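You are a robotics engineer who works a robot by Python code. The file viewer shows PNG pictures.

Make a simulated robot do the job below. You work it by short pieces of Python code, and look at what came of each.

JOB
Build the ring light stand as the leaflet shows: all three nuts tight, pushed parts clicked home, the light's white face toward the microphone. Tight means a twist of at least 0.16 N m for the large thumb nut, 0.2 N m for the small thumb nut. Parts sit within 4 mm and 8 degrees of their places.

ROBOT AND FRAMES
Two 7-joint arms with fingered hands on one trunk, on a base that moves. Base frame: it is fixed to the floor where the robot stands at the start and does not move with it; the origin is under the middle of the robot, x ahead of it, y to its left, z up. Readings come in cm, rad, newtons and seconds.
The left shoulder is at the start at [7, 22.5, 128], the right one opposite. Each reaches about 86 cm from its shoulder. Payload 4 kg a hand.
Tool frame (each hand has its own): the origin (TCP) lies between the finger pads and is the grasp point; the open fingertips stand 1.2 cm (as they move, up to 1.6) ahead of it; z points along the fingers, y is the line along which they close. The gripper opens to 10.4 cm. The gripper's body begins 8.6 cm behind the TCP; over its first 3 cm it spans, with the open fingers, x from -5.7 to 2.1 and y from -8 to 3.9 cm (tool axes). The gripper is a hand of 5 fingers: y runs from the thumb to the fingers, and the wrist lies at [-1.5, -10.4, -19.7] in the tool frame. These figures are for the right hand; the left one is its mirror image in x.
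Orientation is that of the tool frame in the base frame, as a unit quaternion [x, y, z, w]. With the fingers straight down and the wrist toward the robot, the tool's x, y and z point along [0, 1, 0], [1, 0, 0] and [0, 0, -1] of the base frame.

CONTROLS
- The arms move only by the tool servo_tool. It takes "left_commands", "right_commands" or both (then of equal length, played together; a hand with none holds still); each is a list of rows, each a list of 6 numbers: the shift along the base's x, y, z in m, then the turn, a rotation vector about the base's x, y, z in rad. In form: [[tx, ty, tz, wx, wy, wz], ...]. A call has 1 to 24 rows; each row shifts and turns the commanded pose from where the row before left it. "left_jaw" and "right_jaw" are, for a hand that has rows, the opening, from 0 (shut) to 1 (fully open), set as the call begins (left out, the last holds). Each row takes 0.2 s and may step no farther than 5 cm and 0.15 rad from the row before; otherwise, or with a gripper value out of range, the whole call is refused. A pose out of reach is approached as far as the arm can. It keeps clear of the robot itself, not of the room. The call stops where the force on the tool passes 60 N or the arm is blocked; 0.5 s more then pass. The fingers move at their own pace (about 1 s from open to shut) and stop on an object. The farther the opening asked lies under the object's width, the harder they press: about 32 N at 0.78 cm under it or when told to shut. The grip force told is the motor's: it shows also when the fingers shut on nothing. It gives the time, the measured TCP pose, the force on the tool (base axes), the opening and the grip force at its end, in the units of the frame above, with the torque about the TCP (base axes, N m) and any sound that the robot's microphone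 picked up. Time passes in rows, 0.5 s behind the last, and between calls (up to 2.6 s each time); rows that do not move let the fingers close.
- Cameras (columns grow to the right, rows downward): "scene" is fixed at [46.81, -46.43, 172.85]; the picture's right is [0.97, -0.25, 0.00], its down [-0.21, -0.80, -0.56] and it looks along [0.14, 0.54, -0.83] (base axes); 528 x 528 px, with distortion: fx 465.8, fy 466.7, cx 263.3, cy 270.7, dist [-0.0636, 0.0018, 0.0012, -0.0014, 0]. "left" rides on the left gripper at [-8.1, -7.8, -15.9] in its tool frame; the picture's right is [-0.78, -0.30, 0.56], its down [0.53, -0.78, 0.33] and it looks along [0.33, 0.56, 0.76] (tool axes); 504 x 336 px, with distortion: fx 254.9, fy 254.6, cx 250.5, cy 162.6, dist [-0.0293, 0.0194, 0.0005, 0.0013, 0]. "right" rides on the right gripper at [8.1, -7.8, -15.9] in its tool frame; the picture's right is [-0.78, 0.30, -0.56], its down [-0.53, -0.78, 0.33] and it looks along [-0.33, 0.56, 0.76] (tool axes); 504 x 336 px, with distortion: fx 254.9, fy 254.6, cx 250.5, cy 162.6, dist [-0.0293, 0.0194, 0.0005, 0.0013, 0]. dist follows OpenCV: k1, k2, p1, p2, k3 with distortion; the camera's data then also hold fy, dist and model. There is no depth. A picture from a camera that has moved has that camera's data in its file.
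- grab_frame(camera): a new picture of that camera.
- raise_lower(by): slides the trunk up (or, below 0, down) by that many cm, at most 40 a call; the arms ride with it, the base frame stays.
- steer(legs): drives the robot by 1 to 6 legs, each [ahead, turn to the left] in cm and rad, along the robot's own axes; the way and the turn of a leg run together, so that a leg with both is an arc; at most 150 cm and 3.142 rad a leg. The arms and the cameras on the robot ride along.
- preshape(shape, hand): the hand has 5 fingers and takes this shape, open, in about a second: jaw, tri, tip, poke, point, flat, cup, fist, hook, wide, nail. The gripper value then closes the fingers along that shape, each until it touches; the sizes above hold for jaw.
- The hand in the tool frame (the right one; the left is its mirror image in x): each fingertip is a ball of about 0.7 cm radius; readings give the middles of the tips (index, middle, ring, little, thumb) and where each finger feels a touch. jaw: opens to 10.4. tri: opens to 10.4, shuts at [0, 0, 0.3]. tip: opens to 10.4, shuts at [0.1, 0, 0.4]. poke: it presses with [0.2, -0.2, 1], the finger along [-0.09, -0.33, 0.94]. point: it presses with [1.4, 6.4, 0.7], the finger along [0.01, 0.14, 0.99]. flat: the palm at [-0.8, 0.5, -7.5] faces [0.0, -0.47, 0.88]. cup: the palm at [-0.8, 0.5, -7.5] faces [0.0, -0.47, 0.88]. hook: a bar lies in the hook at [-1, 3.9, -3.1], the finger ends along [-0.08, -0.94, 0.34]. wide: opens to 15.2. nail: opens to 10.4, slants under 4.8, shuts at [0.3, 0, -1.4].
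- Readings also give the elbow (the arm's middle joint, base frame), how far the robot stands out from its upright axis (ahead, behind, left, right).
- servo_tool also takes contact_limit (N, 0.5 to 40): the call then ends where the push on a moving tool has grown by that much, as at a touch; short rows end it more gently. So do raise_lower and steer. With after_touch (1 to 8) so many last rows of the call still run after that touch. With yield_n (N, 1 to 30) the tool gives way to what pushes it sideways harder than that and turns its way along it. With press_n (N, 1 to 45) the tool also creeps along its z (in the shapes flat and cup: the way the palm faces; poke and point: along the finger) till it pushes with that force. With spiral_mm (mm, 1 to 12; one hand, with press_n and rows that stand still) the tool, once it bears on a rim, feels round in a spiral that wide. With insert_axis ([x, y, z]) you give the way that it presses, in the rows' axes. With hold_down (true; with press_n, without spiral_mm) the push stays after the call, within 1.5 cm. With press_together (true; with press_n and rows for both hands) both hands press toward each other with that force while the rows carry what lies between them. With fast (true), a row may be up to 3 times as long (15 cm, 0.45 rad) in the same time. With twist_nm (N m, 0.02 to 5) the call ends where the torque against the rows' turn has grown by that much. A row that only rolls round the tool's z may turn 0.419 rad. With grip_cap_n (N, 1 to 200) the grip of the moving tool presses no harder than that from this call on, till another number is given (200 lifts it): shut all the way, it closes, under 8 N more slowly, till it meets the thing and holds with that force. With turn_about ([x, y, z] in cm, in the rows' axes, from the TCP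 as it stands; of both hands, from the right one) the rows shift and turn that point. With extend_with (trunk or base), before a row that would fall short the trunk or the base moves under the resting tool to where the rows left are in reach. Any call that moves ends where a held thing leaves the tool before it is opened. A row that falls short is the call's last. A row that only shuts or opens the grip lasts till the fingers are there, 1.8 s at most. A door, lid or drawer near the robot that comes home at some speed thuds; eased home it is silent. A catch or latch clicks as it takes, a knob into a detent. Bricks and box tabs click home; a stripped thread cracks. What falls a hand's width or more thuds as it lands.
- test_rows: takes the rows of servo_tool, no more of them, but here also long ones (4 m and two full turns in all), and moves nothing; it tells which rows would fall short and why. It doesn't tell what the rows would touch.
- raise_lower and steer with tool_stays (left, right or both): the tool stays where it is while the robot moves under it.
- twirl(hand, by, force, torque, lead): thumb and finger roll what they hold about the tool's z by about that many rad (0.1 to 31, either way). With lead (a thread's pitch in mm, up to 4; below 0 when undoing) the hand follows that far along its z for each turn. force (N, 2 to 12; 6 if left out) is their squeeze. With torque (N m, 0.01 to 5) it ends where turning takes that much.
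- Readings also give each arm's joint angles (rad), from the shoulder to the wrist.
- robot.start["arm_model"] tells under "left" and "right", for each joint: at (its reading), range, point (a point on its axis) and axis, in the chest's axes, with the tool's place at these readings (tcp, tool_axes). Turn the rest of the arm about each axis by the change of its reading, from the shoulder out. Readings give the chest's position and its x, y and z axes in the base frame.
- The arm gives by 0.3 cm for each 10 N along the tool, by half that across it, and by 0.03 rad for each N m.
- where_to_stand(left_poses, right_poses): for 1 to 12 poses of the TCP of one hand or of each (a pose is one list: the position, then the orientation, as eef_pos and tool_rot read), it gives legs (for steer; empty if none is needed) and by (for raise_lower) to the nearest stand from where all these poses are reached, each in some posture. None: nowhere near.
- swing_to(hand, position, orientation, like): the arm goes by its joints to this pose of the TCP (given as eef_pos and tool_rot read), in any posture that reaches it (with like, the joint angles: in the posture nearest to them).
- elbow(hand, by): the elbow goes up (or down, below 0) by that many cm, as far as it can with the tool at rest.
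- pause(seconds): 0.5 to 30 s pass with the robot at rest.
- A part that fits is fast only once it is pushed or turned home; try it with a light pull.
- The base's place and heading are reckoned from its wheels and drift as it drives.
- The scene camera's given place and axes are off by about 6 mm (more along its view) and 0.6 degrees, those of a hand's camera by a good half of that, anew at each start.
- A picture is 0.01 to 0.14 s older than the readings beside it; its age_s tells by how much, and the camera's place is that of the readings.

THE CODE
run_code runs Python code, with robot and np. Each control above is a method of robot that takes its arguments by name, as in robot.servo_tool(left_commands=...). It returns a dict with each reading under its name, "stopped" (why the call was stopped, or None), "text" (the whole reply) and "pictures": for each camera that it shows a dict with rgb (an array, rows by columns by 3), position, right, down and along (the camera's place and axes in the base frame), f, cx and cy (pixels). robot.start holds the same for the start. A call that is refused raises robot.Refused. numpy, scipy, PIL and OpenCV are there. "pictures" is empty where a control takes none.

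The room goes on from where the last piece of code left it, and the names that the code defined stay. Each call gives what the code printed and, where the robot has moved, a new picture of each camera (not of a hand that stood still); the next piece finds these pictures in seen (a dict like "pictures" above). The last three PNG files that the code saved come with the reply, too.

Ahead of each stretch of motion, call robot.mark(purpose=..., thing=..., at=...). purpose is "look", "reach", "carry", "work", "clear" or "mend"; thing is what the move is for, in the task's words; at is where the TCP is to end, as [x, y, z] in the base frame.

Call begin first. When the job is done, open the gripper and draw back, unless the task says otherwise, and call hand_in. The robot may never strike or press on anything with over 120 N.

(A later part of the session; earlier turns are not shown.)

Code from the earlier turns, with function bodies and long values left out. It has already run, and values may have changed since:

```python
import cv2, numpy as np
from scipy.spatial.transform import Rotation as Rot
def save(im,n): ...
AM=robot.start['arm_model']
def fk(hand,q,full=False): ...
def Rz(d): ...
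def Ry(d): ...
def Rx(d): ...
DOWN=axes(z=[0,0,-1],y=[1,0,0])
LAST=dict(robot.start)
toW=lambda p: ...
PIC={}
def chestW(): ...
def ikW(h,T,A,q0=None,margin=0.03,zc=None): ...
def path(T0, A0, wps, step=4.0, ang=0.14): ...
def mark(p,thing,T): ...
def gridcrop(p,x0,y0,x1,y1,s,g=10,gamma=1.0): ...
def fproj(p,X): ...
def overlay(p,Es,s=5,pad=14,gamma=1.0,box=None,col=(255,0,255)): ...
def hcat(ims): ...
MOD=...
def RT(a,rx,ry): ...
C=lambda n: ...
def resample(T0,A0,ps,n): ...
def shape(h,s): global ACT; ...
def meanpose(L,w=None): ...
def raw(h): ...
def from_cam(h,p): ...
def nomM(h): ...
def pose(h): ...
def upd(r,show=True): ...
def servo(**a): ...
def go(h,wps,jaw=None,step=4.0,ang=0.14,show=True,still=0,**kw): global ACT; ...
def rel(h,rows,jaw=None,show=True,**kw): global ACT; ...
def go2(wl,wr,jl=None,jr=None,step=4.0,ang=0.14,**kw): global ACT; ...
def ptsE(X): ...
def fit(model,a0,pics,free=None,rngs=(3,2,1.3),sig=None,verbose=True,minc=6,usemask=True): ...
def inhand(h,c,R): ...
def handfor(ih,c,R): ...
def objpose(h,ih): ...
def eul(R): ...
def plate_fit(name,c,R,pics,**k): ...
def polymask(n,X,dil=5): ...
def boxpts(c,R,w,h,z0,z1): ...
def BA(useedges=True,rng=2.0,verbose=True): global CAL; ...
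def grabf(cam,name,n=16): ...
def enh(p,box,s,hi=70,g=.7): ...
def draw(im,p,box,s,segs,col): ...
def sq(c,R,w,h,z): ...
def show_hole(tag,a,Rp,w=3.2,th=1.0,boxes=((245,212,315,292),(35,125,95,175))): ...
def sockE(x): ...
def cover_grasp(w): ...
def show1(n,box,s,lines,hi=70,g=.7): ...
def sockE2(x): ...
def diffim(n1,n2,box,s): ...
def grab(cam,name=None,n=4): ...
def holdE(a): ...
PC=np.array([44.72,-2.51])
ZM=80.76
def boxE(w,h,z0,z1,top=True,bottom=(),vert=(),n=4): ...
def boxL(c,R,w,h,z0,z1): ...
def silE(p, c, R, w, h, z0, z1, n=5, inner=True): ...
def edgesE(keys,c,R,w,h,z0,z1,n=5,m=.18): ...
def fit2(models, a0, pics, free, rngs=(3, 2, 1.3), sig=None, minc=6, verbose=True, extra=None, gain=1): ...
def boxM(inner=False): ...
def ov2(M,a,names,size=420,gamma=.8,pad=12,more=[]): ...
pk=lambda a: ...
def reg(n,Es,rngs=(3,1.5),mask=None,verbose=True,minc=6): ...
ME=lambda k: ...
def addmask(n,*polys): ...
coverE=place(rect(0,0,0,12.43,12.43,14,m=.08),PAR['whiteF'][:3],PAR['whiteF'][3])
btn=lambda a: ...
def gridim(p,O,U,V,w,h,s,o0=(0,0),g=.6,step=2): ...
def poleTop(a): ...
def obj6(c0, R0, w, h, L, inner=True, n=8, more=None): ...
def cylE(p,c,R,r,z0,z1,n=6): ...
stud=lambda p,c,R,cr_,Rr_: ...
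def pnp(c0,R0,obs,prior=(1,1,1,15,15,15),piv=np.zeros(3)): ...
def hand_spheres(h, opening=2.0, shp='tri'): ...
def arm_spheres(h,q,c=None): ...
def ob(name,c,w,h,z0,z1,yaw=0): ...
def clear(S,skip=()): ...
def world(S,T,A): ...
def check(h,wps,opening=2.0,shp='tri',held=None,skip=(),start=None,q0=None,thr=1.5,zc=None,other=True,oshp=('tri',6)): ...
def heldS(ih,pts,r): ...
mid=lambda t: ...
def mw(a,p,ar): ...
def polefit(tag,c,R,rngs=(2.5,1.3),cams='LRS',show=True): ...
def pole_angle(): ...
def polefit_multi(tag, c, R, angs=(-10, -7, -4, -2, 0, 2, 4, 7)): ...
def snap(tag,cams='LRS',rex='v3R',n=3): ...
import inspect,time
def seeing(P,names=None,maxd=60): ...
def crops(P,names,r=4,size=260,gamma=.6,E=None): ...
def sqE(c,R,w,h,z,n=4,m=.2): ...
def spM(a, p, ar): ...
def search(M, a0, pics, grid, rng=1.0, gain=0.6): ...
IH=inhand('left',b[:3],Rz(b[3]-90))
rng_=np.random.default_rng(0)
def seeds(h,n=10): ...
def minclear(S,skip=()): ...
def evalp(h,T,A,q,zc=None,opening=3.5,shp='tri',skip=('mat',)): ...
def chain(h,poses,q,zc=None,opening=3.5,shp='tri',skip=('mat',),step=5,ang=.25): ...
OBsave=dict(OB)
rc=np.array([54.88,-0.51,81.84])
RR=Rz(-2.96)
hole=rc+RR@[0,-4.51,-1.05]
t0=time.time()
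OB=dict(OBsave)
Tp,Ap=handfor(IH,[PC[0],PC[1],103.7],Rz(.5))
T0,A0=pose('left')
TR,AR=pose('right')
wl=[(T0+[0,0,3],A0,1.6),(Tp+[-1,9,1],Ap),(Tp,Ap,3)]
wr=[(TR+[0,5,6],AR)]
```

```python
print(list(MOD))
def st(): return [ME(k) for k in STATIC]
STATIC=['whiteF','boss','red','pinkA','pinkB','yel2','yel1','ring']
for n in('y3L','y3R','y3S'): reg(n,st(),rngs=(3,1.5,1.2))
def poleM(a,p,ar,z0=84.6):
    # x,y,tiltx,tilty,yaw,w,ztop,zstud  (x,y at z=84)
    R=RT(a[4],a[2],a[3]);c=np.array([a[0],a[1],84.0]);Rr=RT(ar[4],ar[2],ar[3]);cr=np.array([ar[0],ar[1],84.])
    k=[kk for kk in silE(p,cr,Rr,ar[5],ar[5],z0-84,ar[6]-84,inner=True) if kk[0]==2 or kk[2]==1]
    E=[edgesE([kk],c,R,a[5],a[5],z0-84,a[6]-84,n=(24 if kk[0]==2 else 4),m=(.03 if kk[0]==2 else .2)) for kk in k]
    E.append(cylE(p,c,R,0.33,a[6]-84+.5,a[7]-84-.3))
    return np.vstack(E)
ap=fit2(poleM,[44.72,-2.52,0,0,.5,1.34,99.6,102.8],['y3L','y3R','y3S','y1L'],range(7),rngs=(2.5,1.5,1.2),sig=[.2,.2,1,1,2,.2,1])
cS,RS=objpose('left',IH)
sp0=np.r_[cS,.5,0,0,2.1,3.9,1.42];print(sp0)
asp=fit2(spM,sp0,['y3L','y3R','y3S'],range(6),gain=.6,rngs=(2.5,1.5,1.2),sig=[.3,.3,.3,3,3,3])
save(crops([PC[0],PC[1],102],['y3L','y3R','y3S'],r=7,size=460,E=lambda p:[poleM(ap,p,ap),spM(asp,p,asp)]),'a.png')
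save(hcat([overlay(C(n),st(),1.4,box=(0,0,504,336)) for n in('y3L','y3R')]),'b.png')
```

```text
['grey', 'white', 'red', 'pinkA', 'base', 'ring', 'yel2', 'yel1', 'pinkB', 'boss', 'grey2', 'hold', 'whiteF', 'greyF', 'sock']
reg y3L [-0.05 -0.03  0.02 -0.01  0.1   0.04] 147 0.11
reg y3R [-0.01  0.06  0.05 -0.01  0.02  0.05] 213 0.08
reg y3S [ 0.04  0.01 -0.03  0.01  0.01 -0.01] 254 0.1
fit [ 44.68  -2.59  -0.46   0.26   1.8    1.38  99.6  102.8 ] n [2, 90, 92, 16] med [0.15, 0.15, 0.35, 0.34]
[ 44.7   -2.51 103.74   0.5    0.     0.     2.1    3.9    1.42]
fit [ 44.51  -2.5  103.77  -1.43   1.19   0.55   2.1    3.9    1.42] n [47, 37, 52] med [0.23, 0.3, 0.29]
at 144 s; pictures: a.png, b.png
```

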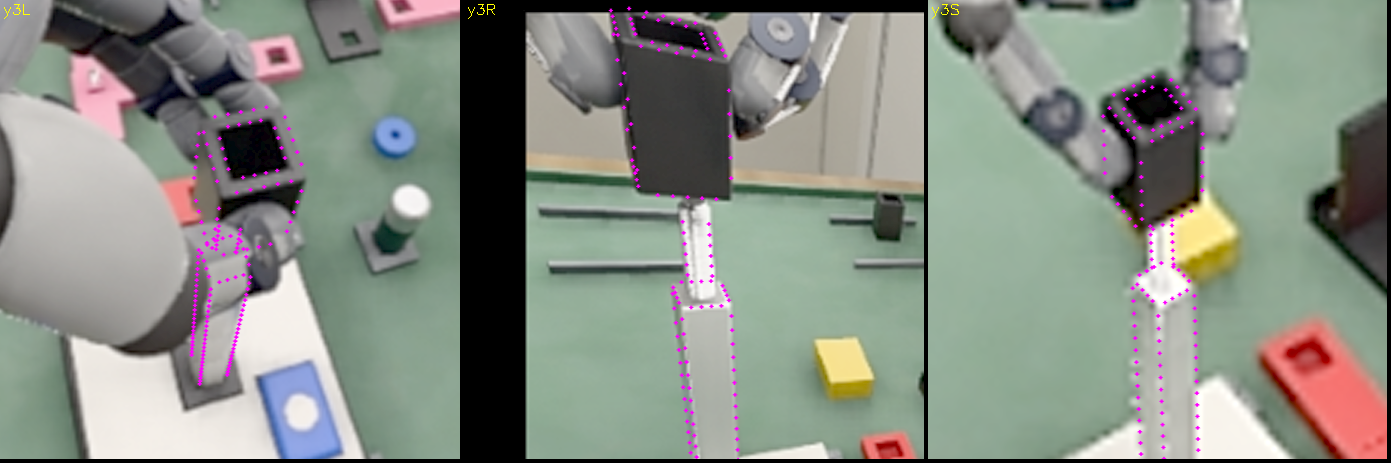

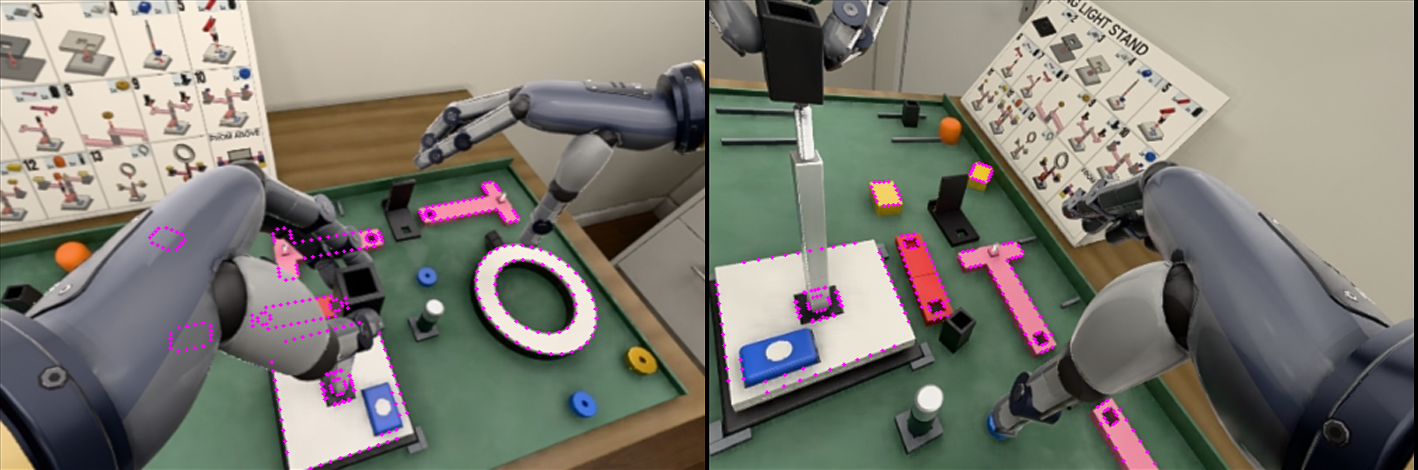

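```python
PT=np.array([44.74,-2.48])
def IHfrom(h,a): return inhand(h,a[:3],RT(*a[3:6]))
IH=IHfrom('left',asp)
T1,A1=handfor(IH,[*PT,100.2],Rz(.7));T2,_=handfor(IH,[*PT,98.6],Rz(.7));T3,_=handfor(IH,[*PC,84.05],Rz(.7))
mark('carry','spacer',T3)
T0,A0=pose('left')
r=go('left',[(T1+[0,0,2.8],A1),(T1,A1,1.5)],show=False)
r=go('left',[(T2,A1,.2)],contact_limit=1.5)
def lookS(tag,ih,h,cams='LRS',rex=None,free=range(6)):
    snap(tag,cams,rex=rex,n=3)
    for k in cams:
        if k!='R' or not rex: reg(tag+k,st(),rngs=(2.5,1.2),verbose=False)
    c,R=objpose(h,ih);e=Rot.from_matrix(R).as_euler('XYZ',degrees=True)
    a0=np.r_[c,e[2],e[0],e[1],2.1,3.9,1.42];print('pred',a0[:6])
    a=fit2(spM,a0,[tag+k for k in cams],free,gain=.6,rngs=(2.5,1.5,1.2),sig=[.3,.3,.3,3,3,3])
    save(crops(a[:3]+[0,0,.5],[tag+k for k in cams],r=4.5,size=460,E=lambda p:[poleM(ap,p,ap),spM(a,p,a)]),'a.png');return a
asp=lookS('y4',IH,'left',rex='y3R')
```

```text
t 147.0 stopped: stopped in row 5 (left hand): the force on the tool changed by as much as was asked; the commanded pose now lies on the row's line, as far along as the tool got | chest z 128.02
  left [ 44.88  -2.02 102.44] y [1.   0.06 0.01] z [ 0.04 -0.65 -0.75] F [ 0.46 -0.49  0.5 ] M [-0.03  0.02 -0.01] w 1.75 g 10.0 
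    q [ 0.37  0.4  -0.73  2.27  0.33 -1.31  1.31]
  > left_touch: [[-0.86, 1.0, 0.35], [0.86, 0.9, 0.36], -, -, [0.0, -1.21, 0.33]]
  > left joints allow a turn about the tool's z of: [1.047, -1.571]
  > stopped in row 5 (left hand): the force on the tool changed by as much as was asked; the commanded pose now lies on the row's line, as far along as the tool got
pred [44.7  -2.36 99.65  0.82  0.11  0.23]
fit [44.7  -2.44 99.57  2.03 -1.87  1.46  2.1   3.9   1.42] n [49, 56, 51] med [0.33, 0.23, 0.12]
at 147 s; pictures: scene, left, a.png
```

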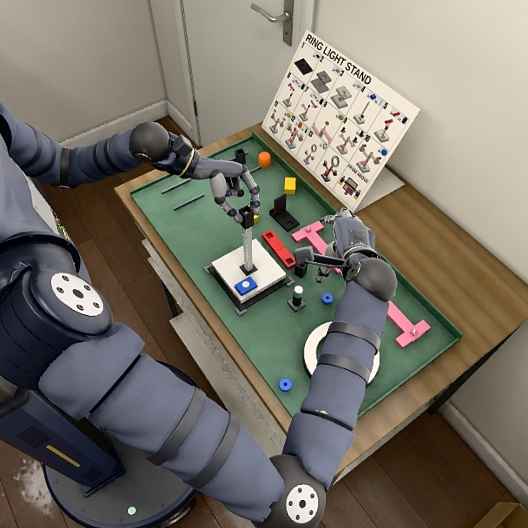

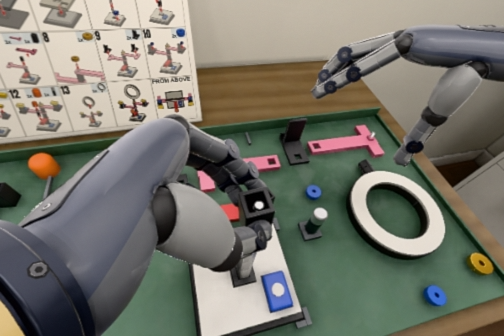

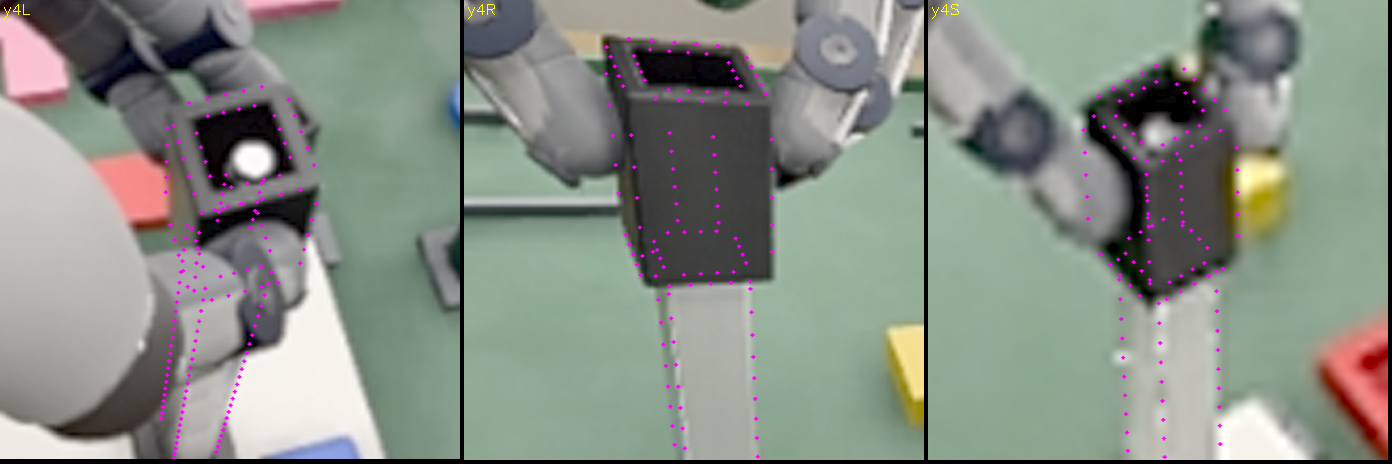

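```python
r=rel('left',[[0.02,-0.05,0,0.005,-0.005,-0.005],[0.02,-0.05,-0.03,0.005,-0.005,-0.005],[0,0,-0.1]]+[[0,0,-0.2]]*6,contact_limit=2.0)
asp=lookS('y5',IH,'left',rex='y3R')
```

```text
t 149.3 stopped: None | chest z 128.02
  left [ 44.89  -2.12 101.14] y [1.   0.05 0.02] z [ 0.04 -0.65 -0.76] F [-0.68 -0.71  0.  ] M [-0.03  0.01  0.01] w 1.76 g 9.6 
    q [ 0.35  0.41 -0.74  2.25  0.31 -1.26  1.29]
  > left_touch: [[-0.87, 1.02, 0.4], [0.96, 0.95, 0.24], -, -, [-0.02, -1.21, 0.32]]
  > left joints allow a turn about the tool's z of: [1.047, -0.873]
pred [44.74 -2.44 98.34  0.21  0.62 -0.4 ]
fit [44.68 -2.5  98.37  1.46 -0.44  0.29  2.1   3.9   1.42] n [44, 56, 51] med [0.36, 0.25, 0.17]
at 149 s; pictures: scene, left, a.png
```

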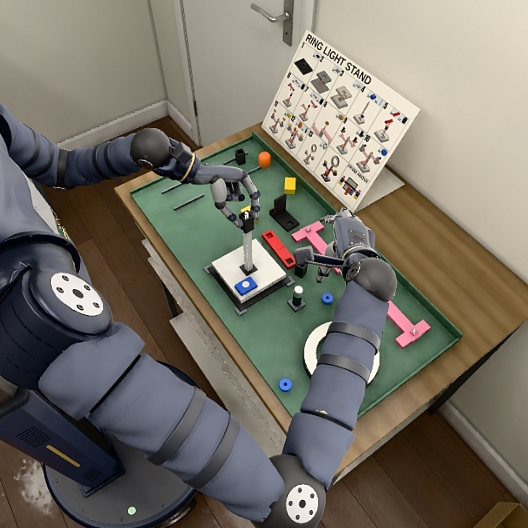

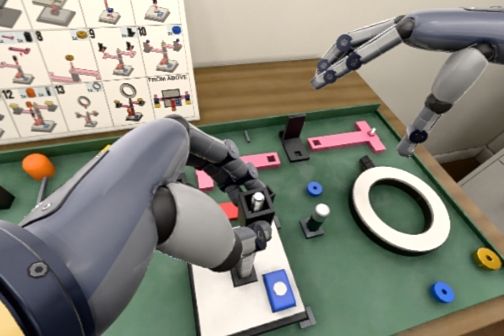

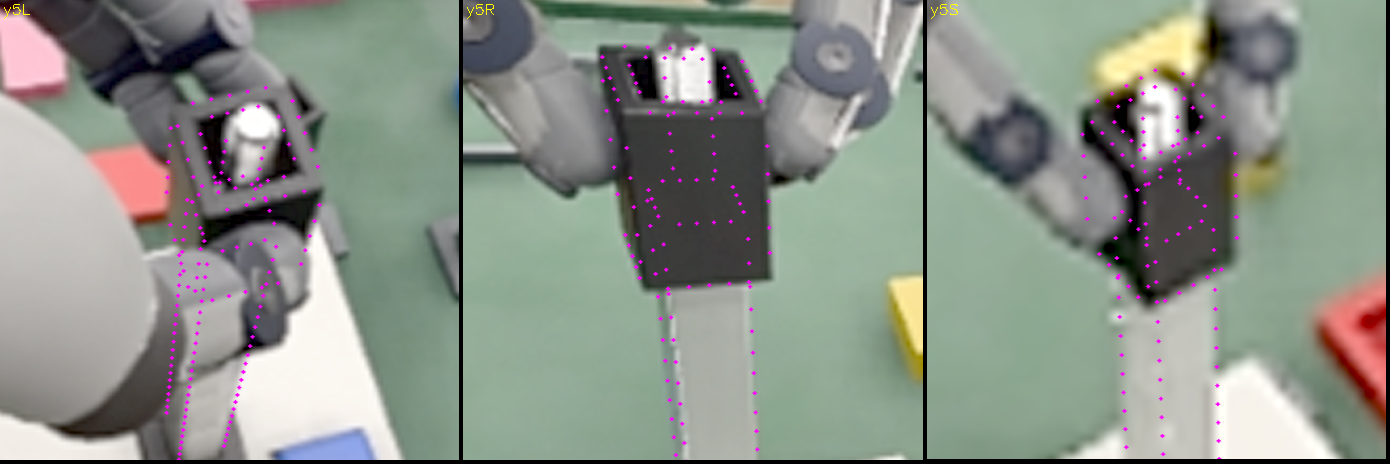

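```python
r=rel('left',[[0,0,-1.0]]+[[0,0,-2.0]]*6+[[0,0,-.7]],show=True)
if not r['stopped']: r=rel('left',[[0,0,-0.2]]*5,contact_limit=2.0)
asp=lookS('y6',IH,'left',rex='y3R')
```

```text
t 151.3 stopped: None | chest z 128.04
  left [44.85 -2.17 87.4 ] y [1.   0.04 0.02] z [ 0.04 -0.65 -0.76] F [3.32 0.07 0.5 ] M [-0.04 -0.01  0.01] w 1.77 g 9.8 
    q [ 0.15  0.43 -0.81  1.96  0.15 -0.82  1.25]
  > left_touch: [[-0.84, 0.95, 0.42], [0.84, 1.0, 0.3], -, -, [0.06, -1.25, 0.37]]
  > left joints allow a turn about the tool's z of: [5.76, -1.222]
t 152.7 stopped: stopped in row 5 (left hand): the force on the tool changed by as much as was asked; the commanded pose now lies on the row's line, as far along as the tool got | chest z 128.03
  left [44.81 -2.28 86.99] y [1.   0.04 0.02] z [ 0.05 -0.65 -0.76] F [0.68 0.71 0.5 ] M [ 0.01 -0.    0.01] w 1.77 g 10.0 
    q [ 0.15  0.42 -0.81  1.94  0.15 -0.81  1.25]
  > left_touch: [[-0.81, 0.97, 0.4], [0.89, 1.09, 0.31], -, -, [-0.01, -1.21, 0.24]]
  > left joints allow a turn about the tool's z of: [5.76, -1.222]
  > stopped in row 5 (left hand): the force on the tool changed by as much as was asked; the commanded pose now lies on the row's line, as far along as the tool got
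pred [44.67 -2.6  84.2   0.07  0.55 -0.64]
fit [44.62 -2.48 84.07  0.52  1.07  1.24  2.1   3.9   1.42] n [33, 48, 33] med [0.38, 0.28, 0.3]
at 153 s; pictures: scene, left, a.png
```

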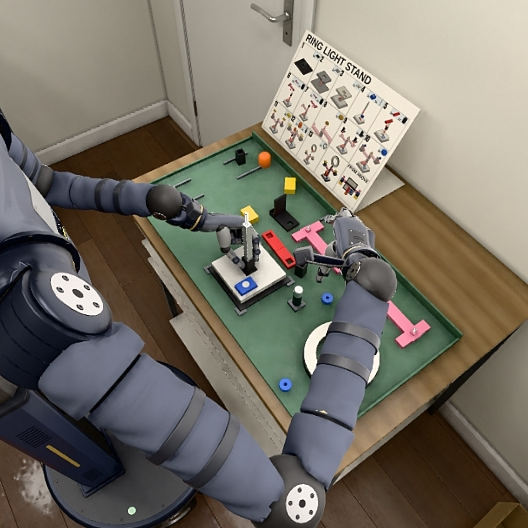

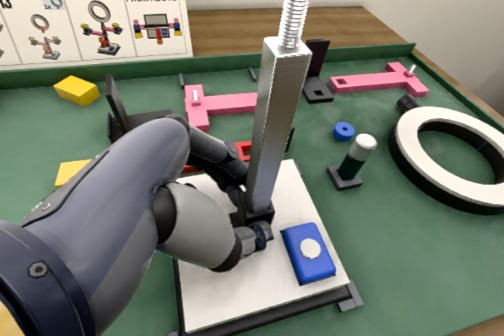

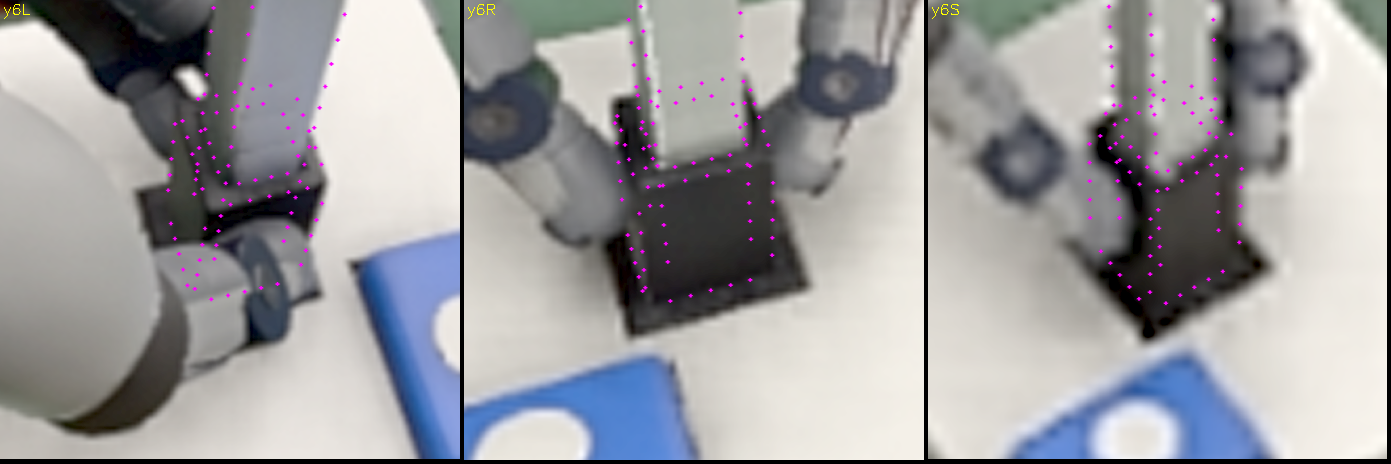

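```python
ap=fit2(poleM,ap,['y6L','y3R','y3S','y1L'],range(7),rngs=(2.,1.2),sig=[.2,.2,1,1,2,.2,1])
P2=['y1L','y2L','y3R','y3S']
a=search(spM,[63.9,30.7,ZM,0,0,0,2.1,3.9,1.42],['y1L','y3S'],{0:np.arange(-1.5,1.51,.3),1:np.arange(-1.5,1.51,.3),3:np.arange(-45,45,10)});print(a)
a2=fit2(spM,a,P2,[0,1,3],gain=.6,rngs=(2.5,1.5,1.2))
save(crops(a2[:3]+[0,0,2],P2,r=6,size=340,E=lambda p:spM(a2,p,a2)),'a.png')
ob('sp2',a2[:2],2.1,2.1,ZM,84.7,a2[3]);ob('spA',PC,2.1,2.1,84,87.9);ob('stud',PC,.8,.8,99.6,102.8)
def family(h,T,A,zc=None,n=9):
    # postures along the elbow's circle
    out=[];c=chestW().copy()
    if zc is not None:c[2]=zc
    for q in seeds(h,n):
        q,e=ikW(h,T,A,q,zc=zc)
        if e<.05: out.append((q,c+fk(h,q,True)[2][3],minclear(arm_spheres(h,q,c),('mat',))))
    return sorted(out,key=lambda o:o[1][2])
for lean,s in((-10,4.2),(-15,3.6),(-20,3.2)):
  for zc in(122,128,135):
    A=RR@Rx(lean)@DOWN;G=rc+RR@[0,s,0.1]
    print(lean,s,zc,'hand',minclear(world(hand_spheres('right',4,'tri'),G,A),('mat',)))
    for q,el,cl in family('right',G,A,zc,6):print('    ',q,el.round(),cl)
```

```text
fit [ 44.69  -2.51   0.11   0.19   2.61   1.37  99.59 102.8 ] n [70, 88, 90, 18] med [0.39, 0.21, 0.36, 0.49]
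[ 63.9   30.4   80.76 -35.     0.     0.     2.1    3.9    1.42]
fit [ 63.91  30.43  80.76 -21.18   0.     0.     2.1    3.9    1.42] n [40, 47, 48, 31] med [0.4, 0.54, 0.48, 0.48]
-10 4.2 122 hand (0.1, 'cover')
     [ 0.39 -0.3  -0.58  1.4  -0.54 -1.46  0.58] [ 21. -12.  94.] (1.9, 'pole')
     [ 0.38 -0.32 -0.55  1.4  -0.56 -1.45  0.55] [ 20. -11.  94.] (2.0, 'pole')
     [ 0.35 -0.37 -0.49  1.4  -0.62 -1.41  0.5 ] [ 19. -10.  94.] (2.2, 'pole')
     [ 0.48 -0.19 -0.73  1.4  -0.38 -1.53  0.71] [ 23. -15.  94.] (0.9, 'pole')
     [ 0.49 -0.18 -0.75  1.4  -0.36 -1.53  0.72] [ 24. -15.  94.] (0.8, 'pole')
     [ 0.52 -0.15 -0.79  1.4   2.82  1.54 -2.38] [ 24. -16.  95.] (0.5, 'pole')
     [ 0.78  0.02 -1.17  1.4   0.06 -1.59  1.09] [ 31. -22.  99.] (-1.2, 'pole')
-10 4.2 128 hand (0.1, 'cover')
     [ 0.32 -0.35 -0.49  1.25 -0.64 -1.26  0.6 ] [ 19. -11.  99.] (2.3, 'pole')
     [ 0.31 -0.37 -0.45  1.25  2.47  1.24 -2.57] [ 18. -10. 100.] (2.4, 'pole')
     [ 0.31 -0.37 -0.45  1.25  2.47  1.24 -2.57] [ 18. -10. 100.] (2.4, 'pole')
     [ 0.45 -0.17 -0.77  1.25 -0.39 -1.37  0.8 ] [ 23. -16. 100.] (1.2, 'pole')
     [ 0.69 -0.01 -1.16  1.25 -0.04 -1.44  1.1 ] [ 29. -20. 103.] (-0.6, 'stud')
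     [ 1.02  0.04 -1.66  1.25  0.39 -1.37  1.46] [ 35. -22. 111.] (-2.0, 'stud')
-10 4.2 135 hand (0.1, 'cover')
     [ 0.33 -0.36 -0.43  1.01 -0.72 -1.05  0.72] [ 19. -10. 107.] (2.5, 'stud')
     [ 0.33 -0.37 -0.42  1.01 -0.74 -1.05  0.71] [ 19. -10. 107.] (2.5, 'stud')
     [ 0.63 -0.08 -1.16  1.01 -0.12 -1.23  1.15] [ 27. -18. 109.] (0.1, 'stud')
     [ 0.63 -0.08 -1.17  1.01 -0.12 -1.23  1.15] [ 27. -18. 109.] (0.1, 'stud')
     [ 0.63 -0.08 -1.17  1.01 -0.12 -1.23  1.16] [ 27. -18. 109.] (0.1, 'stud')
     [ 0.91 -0.04 -1.7   1.01 -2.83  1.2  -1.66] [ 33. -19. 115.] (-0.7, 'stud')
-15 3.6 122 hand (-0.1, 'cover')
     [ 0.37 -0.37 -0.52  1.36 -0.68 -1.45  0.5 ] [ 20. -10.  94.] (2.9, 'pole')
     [ 0.37 -0.37 -0.52  1.36 -0.68 -1.45  0.5 ] [ 20. -10.  94.] (2.9, 'pole')
     [ 0.63 -0.09 -0.96  1.36 -0.21 -1.62  0.86] [ 27. -18.  96.] (0.1, 'pole')
     [ 0.82  0.   -1.24  1.36  0.08 -1.64  1.09] [ 32. -21. 100.] (-0.9, 'pole')
     [ 0.99  0.04 -1.47  1.36 -2.83  1.6  -1.87] [ 35. -22. 104.] (-1.7, 'stud')
     [ 1.18  0.04 -1.72  1.36 -2.6   1.52 -1.69] [ 38. -22. 109.] (-2.0, 'stud')
     [ 1.32  0.   -1.92  1.36 -2.43  1.43 -1.56] [ 39. -21. 113.] (-1.5, 'stud')
-15 3.6 128 hand (-0.1, 'cover')
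     [ 0.53 -0.15 -0.88  1.21 -0.34 -1.44  0.86] [ 25. -16. 101.] (1.1, 'pole')
     [ 0.55 -0.13 -0.92  1.21  2.83  1.45 -2.26] [ 25. -17. 101.] (1.0, 'pole')
     [ 0.56 -0.12 -0.95  1.21 -0.28 -1.46  0.9 ] [ 26. -17. 101.] (0.8, 'pole')
     [ 0.57 -0.11 -0.97  1.21 -0.26 -1.46  0.92] [ 26. -17. 101.] (0.8, 'pole')
     [ 0.58 -0.11 -0.98  1.21 -0.25 -1.47  0.93] [ 26. -18. 101.] (0.7, 'pole')
     [ 0.69 -0.05 -1.16  1.21 -0.09 -1.49  1.05] [ 29. -19. 103.] (0.0, 'stud')
     [ 0.97  0.01 -1.59  1.21 -2.83  1.45 -1.79] [ 34. -21. 109.] (-1.3, 'stud')
-15 3.6 135 hand (-0.1, 'cover')
     [ 0.4  -0.31 -0.59  0.96 -0.67 -1.15  0.8 ] [ 21. -11. 107.] (2.8, 'stud')
     [ 0.43 -0.27 -0.69  0.96 -0.58 -1.19  0.86] [ 22. -13. 107.] (2.4, 'stud')
     [ 0.37 -0.35 -0.5   0.96 -0.74 -1.12  0.76] [ 20. -10. 107.] (3.1, 'stud')
     [ 0.55 -0.16 -0.99  0.96 -0.32 -1.26  1.02] [ 25. -16. 108.] (1.3, 'stud')
     [ 0.7  -0.09 -1.3   0.96 -0.05 -1.29  1.19] [ 29. -18. 110.] (0.3, 'stud')
     [ 0.75 -0.08 -1.38  0.96  0.03 -1.29  1.25] [ 30. -18. 111.] (0.1, 'stud')
     [ 0.95 -0.08 -1.78  0.96 -2.78  1.25 -1.68] [ 34. -18. 116.] (-0.1, 'stud')
-20 3.2 122 hand (-0.1, 'cover')
     [ 0.44 -0.31 -0.64  1.31 -0.63 -1.54  0.57] [ 22. -11.  95.] (2.8, 'pole')
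     [ 0.4  -0.37 -0.56  1.31 -0.72 -1.49  0.51] [ 21. -10.  95.] (3.4, 'pole')
     [ 0.4  -0.37 -0.56  1.31 -0.72 -1.49  0.51] [ 21. -10.  95.] (3.4, 'pole')
     [ 0.56 -0.19 -0.85  1.31 -0.4  -1.63  0.73] [ 25. -15.  95.] (1.6, 'pole')
     [ 0.65 -0.12 -0.99  1.31 -0.24 -1.66  0.84] [ 28. -17.  97.] (0.8, 'pole')
     [ 0.86 -0.02 -1.29  1.31  0.09 -1.68  1.08] [ 32. -20. 101.] (-0.5, 'pole')
     [ 1.01  0.   -1.5   1.31 -2.83  1.65 -1.9 ] [ 35. -21. 105.] (-1.5, 'stud')
-20 3.2 128 hand (-0.1, 'cover')
     [ 0.38 -0.35 -0.57  1.15 -0.72 -1.35  0.63] [ 20. -10. 100.] (3.4, 'pole')
     [ 0.37 -0.37 -0.53  1.15 -0.76 -1.33  0.61] [ 20. -10. 100.] (3.6, 'pole')
     [ 0.51 -0.21 -0.83  1.15 -0.46 -1.46  0.79] [ 24. -14. 101.] (2.1, 'pole')
     [ 0.69 -0.09 -1.16  1.15 -0.13 -1.53  1.01] [ 29. -18. 103.] (0.9, 'pole')
     [ 0.76 -0.07 -1.26  1.15 -0.03 -1.54  1.09] [ 30. -19. 105.] (0.4, 'stud')
     [ 0.9  -0.04 -1.5   1.15  0.2  -1.52  1.24] [ 33. -19. 108.] (-0.7, 'stud')
     [ 1.2  -0.09 -1.97  1.15 -2.49  1.39 -1.6 ] [ 37. -18. 115.] (-0.3, 'stud')
-20 3.2 135 hand (-0.1, 'cover')
     [ 0.4  -0.37 -0.53  0.88  2.35  1.16 -2.36] [ 21. -10. 108.] (3.7, 'stud')
     [ 0.4  -0.37 -0.52  0.88 -0.8  -1.16  0.78] [ 21. -10. 108.] (3.7, 'stud')
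     [ 0.4  -0.37 -0.52  0.88  2.34  1.16 -2.36] [ 21. -10. 108.] (3.7, 'stud')
     [ 0.54 -0.23 -0.92  0.88 -0.44 -1.28  0.96] [ 25. -14. 108.] (2.3, 'stud')
     [ 0.54 -0.22 -0.93  0.88 -0.42 -1.28  0.97] [ 25. -14. 108.] (2.3, 'stud')
     [ 0.68 -0.15 -1.24  0.88 -0.14 -1.33  1.13] [ 28. -16. 110.] (1.4, 'stud')
     [ 0.7  -0.14 -1.28  0.88 -0.1  -1.33  1.15] [ 28. -16. 111.] (1.3, 'stud')
at 153 s; pictures: a.png
```

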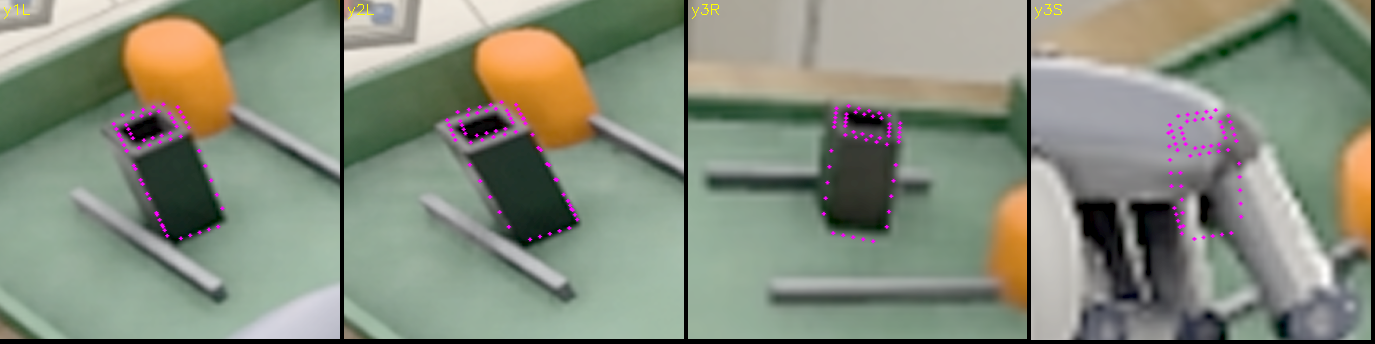

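```python
P2=['y1L','y2L','y3R','y6S']
a=search(spM,[63.9,30.7,ZM,0,0,0,2.1,3.9,1.42],['y1L','y3R','y6S'],{0:np.arange(-.9,.91,.15),1:np.arange(-.9,.91,.15),3:np.arange(-45,45,10)});print(a)
a2=fit2(spM,a,P2,[0,1,3],gain=.6,rngs=(2.,1.2));ob('sp2',a2[:2],2.1,2.1,ZM,84.7,a2[3])
save(crops(a2[:3]+[0,0,2],P2,r=5,size=340,E=lambda p:spM(a2,p,a2)),'a.png')
def toolview(n,T,A,x=0,ylim=(-7,7),zlim=(-9,2),s=45):
    p=C(n);ys=np.arange(ylim[0],ylim[1],1/s);zs=np.arange(zlim[0],zlim[1],1/s);Y,Z=np.meshgrid(ys,zs)
    P=T+np.c_[np.full(Y.size,x),Y.ravel(),Z.ravel()]@A.T;uv=fproj(p,P).reshape(*Y.shape,2).astype(np.float32)
    im=cv2.remap(p['rgb'],uv[...,0],uv[...,1],cv2.INTER_CUBIC).copy()
    for y in range(ylim[0],ylim[1]):cv2.line(im,(int((y-ylim[0])*s),0),(int((y-ylim[0])*s),im.shape[0]),(255,255,0),1);cv2.putText(im,str(y),(int((y-ylim[0])*s)+2,12),0,.4,(255,0,0))
    for z in range(zlim[0],zlim[1]):cv2.line(im,(0,int((z-zlim[0])*s)),(im.shape[1],int((z-zlim[0])*s)),(255,255,0),1);cv2.putText(im,str(z),(2,int((z-zlim[0])*s)+12),0,.4,(255,0,0))
    print('view dir in tool',A.T@(T-p['position'])/np.linalg.norm(T-p['position']));return im
save(hcat([toolview('y6R',*PIC['y6L']['tool']),toolview('y5R',*PIC['y5L']['tool'])]),'b.png')
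```

```text
[63.75 30.85 80.76 -5.    0.    0.    2.1   3.9   1.42]
fit [63.85 30.67 80.76 -7.38  0.    0.    2.1   3.9   1.42] n [53, 52, 53, 53] med [0.46, 0.19, 0.33, 0.32]
view dir in tool [0.97 0.08 0.23]
view dir in tool [ 0.98  0.13 -0.11]
at 153 s; pictures: a.png, b.png
```

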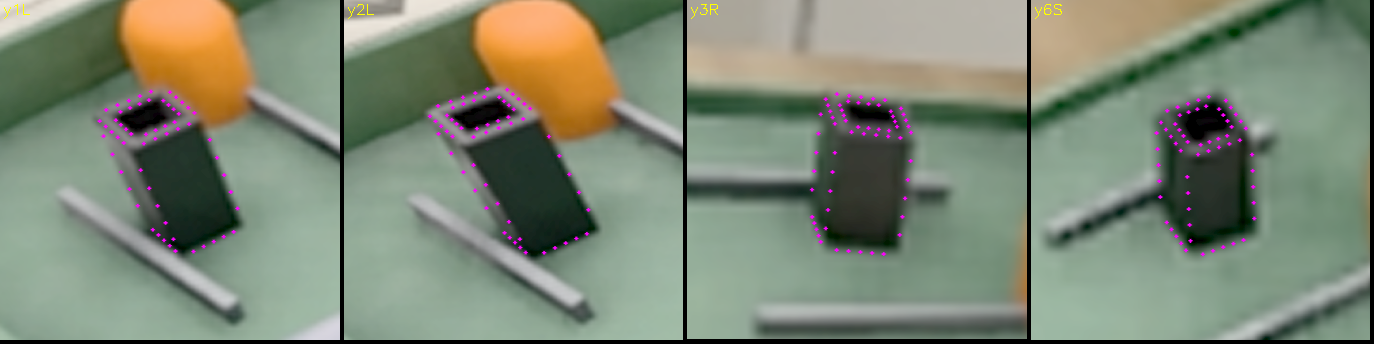

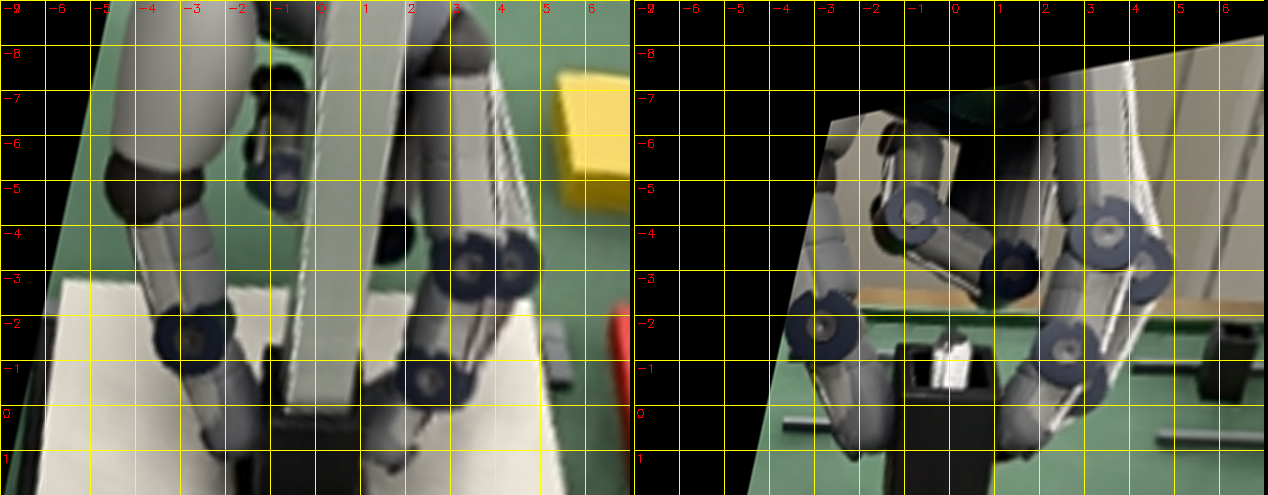

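```python
def hand_spheres(h,opening=2.0,shp='tri'):
    S=[];o=opening/2+0.7
    def chain_(pts,r0,r1,n=4):
        for a,b in zip(pts[:-1],pts[1:]):
            for t in np.linspace(0,1,n):S.append(list(np.array(a)*(1-t)+np.array(b)*t)+[r0+(r1-r0)*t])
    zt=-1.45 if shp=='nail' else 0.35;d=o-1.75
    if shp=='nail':
        chain_([(-1,3,-8),(-.5,o+3.2,-5),(-.2,o+2,-2.6),(0,o,zt)],1.0,.85);chain_([(-.3,-3,-6),(0,-o-2.3,-2.3),(0,-o,zt)],1.1,.85)
    else:
        for x in((-.9,.92) if shp in('tri','jaw') else(-.1,)):
            e=.4*(x>0)
            chain_([(x*1.2,3.1,-8),(x,3.55+e+.4*d,-3.4)],.95,.85);chain_([(x,3.55+e+.4*d,-3.4),(x,2.55+e*.6+.75*d,-.9)],.85,.75);chain_([(x,2.55+e*.6+.75*d,-.9),(x,o-.15,zt)],.75,.72)
        chain_([(-.2,-3.6-.45*d,-5),(0,-2.8-.8*d,-1.65)],1.1,.8);chain_([(0,-2.8-.8*d,-1.65),(0,-o,.3)],.8,.75)
    cur=[(3.1,-8.5,-4.0),(4.6,-9,-4.8)]+([(1.1,-8,-3.4)] if shp in('tip','nail') else [])
    if shp!='jaw':
        for x,z0,z1 in cur:chain_([(x,2.7,z0),(x,1.6,z1),(x-.4,-.7,z1-1),(x-.7,-.8,z1-2)],.9,.8,3)
    else:
        for x,z in((2.8,0),(4.3,-1.8)):chain_([(x+.3,2.7,-8.5),(x,o+2,z-4),(x,o,z)],.9,.8,3)
    S.append([-.2,-3.0-.2*d,-7.3,1.7]);S.append([0,-2.9,-10,2.0])
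    for t in np.linspace(0,1,5):
        for x in np.linspace(-.5,4.0-1.0*t,4):S.append([x,2.2-7.5*t,-8.7-5*t,1.7+.5*t])
    for t in np.linspace(0,1,3):S.append([1.5,-6.3-4.1*t,-14.3-5.4*t,3.6+.9*t])
    chain_([(-1,-8,-16.5),(-8.3,-8.3,-16.8)],1.0,1.0,5);S.append([-8.5,-8.4,-16.8,2.4])
    S=np.array(S)
    if h=='right':S[:,0]*=-1
    return S
ob('cover',(44.73,-2.48),12.45,12.45,ZM,83.87,.4);ob('baseplate',(44.7,-2.5),13.95,13.95,ZM,81.27,.45)
for i,(sx,sy) in enumerate(((1,1),(1,-1),(-1,1),(-1,-1))):
    ob('hx%d'%i,np.array([44.7,-2.51])+[sx*7.43,sy*6.72],.67,2.08,ZM,81.3);ob('hy%d'%i,np.array([44.7,-2.51])+[sx*6.72,sy*7.43],2.08,.67,ZM,81.3)
def check2(wl,wr,ol=(4,'tri'),or_=(4,'tri'),hl=None,hr=None,skip=(),thr=1.2,zc=None,step=4.0):
    S={h:pose(h) for h in('left','right')};ps={'left':path(*S['left'],wl,step,.14),'right':path(*S['right'],wr,step,.14)};n=max(len(p) for p in ps.values())
    P={h:resample(*S[h],ps[h],n) for h in ps};q={h:np.array(LAST[h+'_joint angles']) for h in ps};c=chestW().copy()
    if zc is not None:c[2]=zc
    H={'left':hand_spheres('left',*ol),'right':hand_spheres('right',*or_)}
    for h,x in(('left',hl),('right',hr)):
        if x is not None:H[h]=np.vstack([H[h],x])
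    mo=(99,0);worst={};me={h:0 for h in ps}
    for i in range(n):
        W={}
        for h in ps:
            q[h],e=ikW(h,*P[h][i],q[h],zc=zc);me[h]=max(me[h],e);W[h]=np.vstack([world(H[h],*P[h][i]),arm_spheres(h,q[h],c)])
            for k,(d,j) in clear(W[h],skip).items():
                if d<worst.get((h,k),(99,))[0]:worst[h,k]=(round(d,1),i,H[h][j,:3].round(1).tolist() if j<len(H[h]) else 'arm')
        a,b_=W['left'],W['right'];mo=min(mo,(round((np.linalg.norm(a[:,None,:3]-b_[None,:,:3],axis=2)-a[:,None,3]-b_[None,:,3]).min(),1),i))
    print('n',n,'between',mo)
    for h in ps:print(' ',h,'err %.2f'%me[h],'q',q[h],'elbow',(c+fk(h,q[h],True)[2][3]).round())
    for k,v in worst.items():
        if v[0]<thr:print('    ',k,v)
    return q
LR=20;sR=2.6
AR_=RR@Rx(-LR)@Ry(1.5)@DOWN;GR=rc+RR@[0,sR,0];GR[2]=ZM+.1+.8+.9*np.sin(np.radians(LR));GR=GR-AR_@[0,0,.35]
print(GR)
T0,A0=pose('left');TR,AR=pose('right')
A2=Rz(a2[3])@Rx(-40)@DOWN;G2=np.array([a2[0],a2[1],83.3])-A2@[0.02,-0.12,0.35]
wl=[(T0+[0,3,2.5],A0),(G2-A2[:,2]*4.5+[-3,-4,3],A2),(G2-A2[:,2]*4.5,A2)]
wr=[([56,-8,100],RR@DOWN),(GR+[.5,0,15],AR_),(GR+[0.3,0,6],AR_)]
q=check2(wl,wr,skip=('spA',))
check('right',[(GR+[.2,0,0],AR_)],opening=3.7,start=(GR+[.3,0,6],AR_),q0=q['right'],other=False,thr=3)
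check('left',[(G2,A2)],opening=3.7,start=wl[-1],q0=q['left'],other=False)
```

```text
[55.03  2.21 82.3 ]
n 13 between (np.float64(11.8), 9)
  left err 0.00 q [ 0.76  0.66 -0.61  0.7   1.83 -0.99 -0.48] elbow [ 27.  42. 110.]
  right err 0.00 q [ 0.88 -0.01 -1.29  1.3   0.14 -1.69  1.08] elbow [ 33. -20. 108.]
right n 4 ik err 0.00 q [ 0.82 -0.04 -1.34  1.15  0.09 -1.54  1.13] margin 0.35 j 6 other arm 99.0 elbow [ 31.59 -19.24 105.97]
    mat 0.1 at 3 [0.9, 2.4, 0.4]
    cover 0.2 at 3 [-0.0, -3.4, -1.6]
    brA 0.9 at 3 [0.9, 2.9, -0.5]
    brAu 2.8 at 3 [1.0, 3.4, -6.5]
    pole 0.3 at 3 arm
    stud -0.6 at 3 arm
    baseplate 0.6 at 3 [-0.0, -2.6, 0.3]
    hx0 0.5 at 3 [-0.0, -2.6, 0.3]
    hy0 1.7 at 3 [-0.0, -2.6, 0.3]
left n 3 ik err 0.00 q [ 0.72  0.6  -0.61  0.68  1.83 -0.93 -0.51] margin 0.65 j 4 other arm 99.0 elbow [ 26.73  40.12 108.14]
    mat 1.2 at 2 [0.9, 2.4, 0.4]
    rimL 1.4 at 2 [4.6, 1.6, -4.8]
    sp2 0.6 at 1 [0.0, -2.6, 0.3]
    orange 1.1 at 2 [-0.9, 2.4, 0.4]
at 153 s; pictures: none, as the robot has not moved
```

```python
mark('reach','red arm',GR+[.5,0,14])
shape('right','tri')
T0,A0=pose('left');TR,AR=pose('right')
mark('clear','spacer',T0+[0,3,2.5])
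r=go('left',[(T0,A0),(T0+[0,3,2.5],A0,2)],jaw=.42,show=False)
mark('reach','red arm',GR+[.5,0,14])
wl=[(G2-A2[:,2]*4.5+[-3,-4,3],A2),(G2-A2[:,2]*4.5,A2)]
wr=[([56,-8,100],RR@DOWN),(GR+[.5,0,14],AR_)]
r=go2(wl,wr,jr=.37)
snap('z1',rex=None,n=4)
print(LAST['right_elbow'],toW(LAST['right_elbow']))
save(hcat([PIC['z1L']['rgb'],PIC['z1R']['rgb']]),'b.png')
```

```text
right tri w 10.22 tips [[0.96, 5.75, 0.31], [-0.89, 5.9, 0.38], [-2.48, -0.76, -5.04], [-3.71, -0.88, -5.6], [-0.02, -5.91, 0.27]]
t 159.1 stopped: None | chest z 128.06
  left [64.65 33.87 87.2 ] y [ 0.99 -0.13 -0.  ] z [-0.09 -0.64 -0.77] F [-0.91 -0.74 -0.4 ] M [-0.   -0.01  0.  ] w 4.32 g 0.2 
    q [ 0.78  0.68 -0.68  0.69  1.89 -0.98 -0.48]
  right [55.84  1.93 96.38] y [ 1.   -0.06 -0.02] z [-0.04 -0.34 -0.94] F [ 0.39 -0.67  0.3 ] M [-0.   -0.01  0.  ] w 3.85 g 0.1 
    q [ 1.01  0.   -1.25  1.42  0.25 -1.84  1.04]
  > left joints allow a turn about the tool's z of: [0.175, -1.745]
  > right joints allow a turn about the tool's z of: [1.047, -2.269]
[57.41, -7.52, 111.09] [ 35.38 -20.89 111.09]
at 159 s; pictures: scene, right, left, b.png
```

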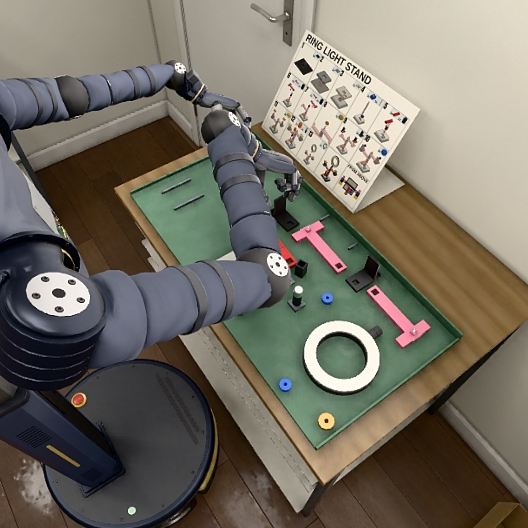

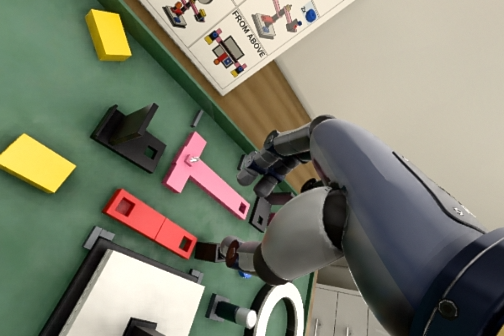

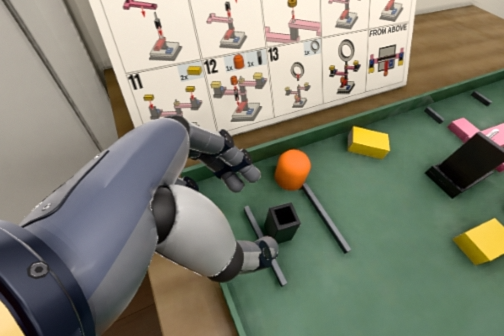

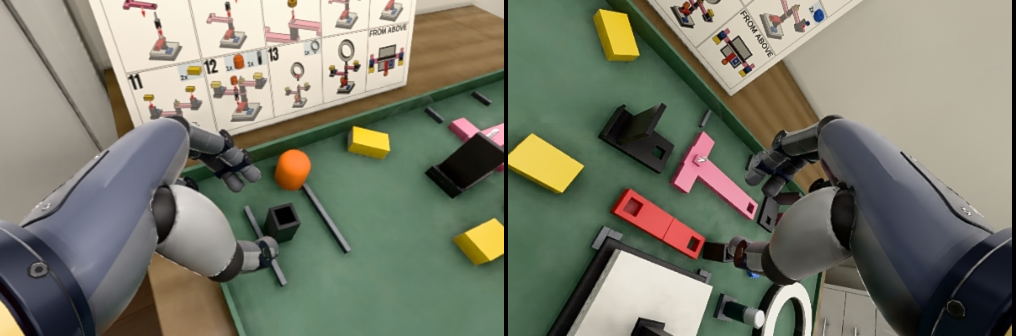

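```python
reg('z1R',st(),rngs=(3,1.5,1.2))
a2=fit2(spM,a2,['z1L'],[0,1,3],gain=.6,rngs=(2.5,1.5,1.2))
save(hcat([gridcrop(PIC['z1R'],90,170,220,290,5.5,gamma=.8),gridcrop(PIC['z1R'],80,90,260,230,4,gamma=.55)]),'a.png')
save(crops([54.9,-.5,81.5],['z1R','y3R','y6L','t13L','v3L','x4S'],r=7,size=460,gamma=1),'b.png')
```

```text
reg z1R [ 0.07  0.04 -0.12  0.07  0.02  0.14] 167 0.12
fit [63.99 30.75 80.76 -6.48  0.    0.    2.1   3.9   1.42] n [55] med [0.16]
at 159 s; pictures: a.png, b.png
```

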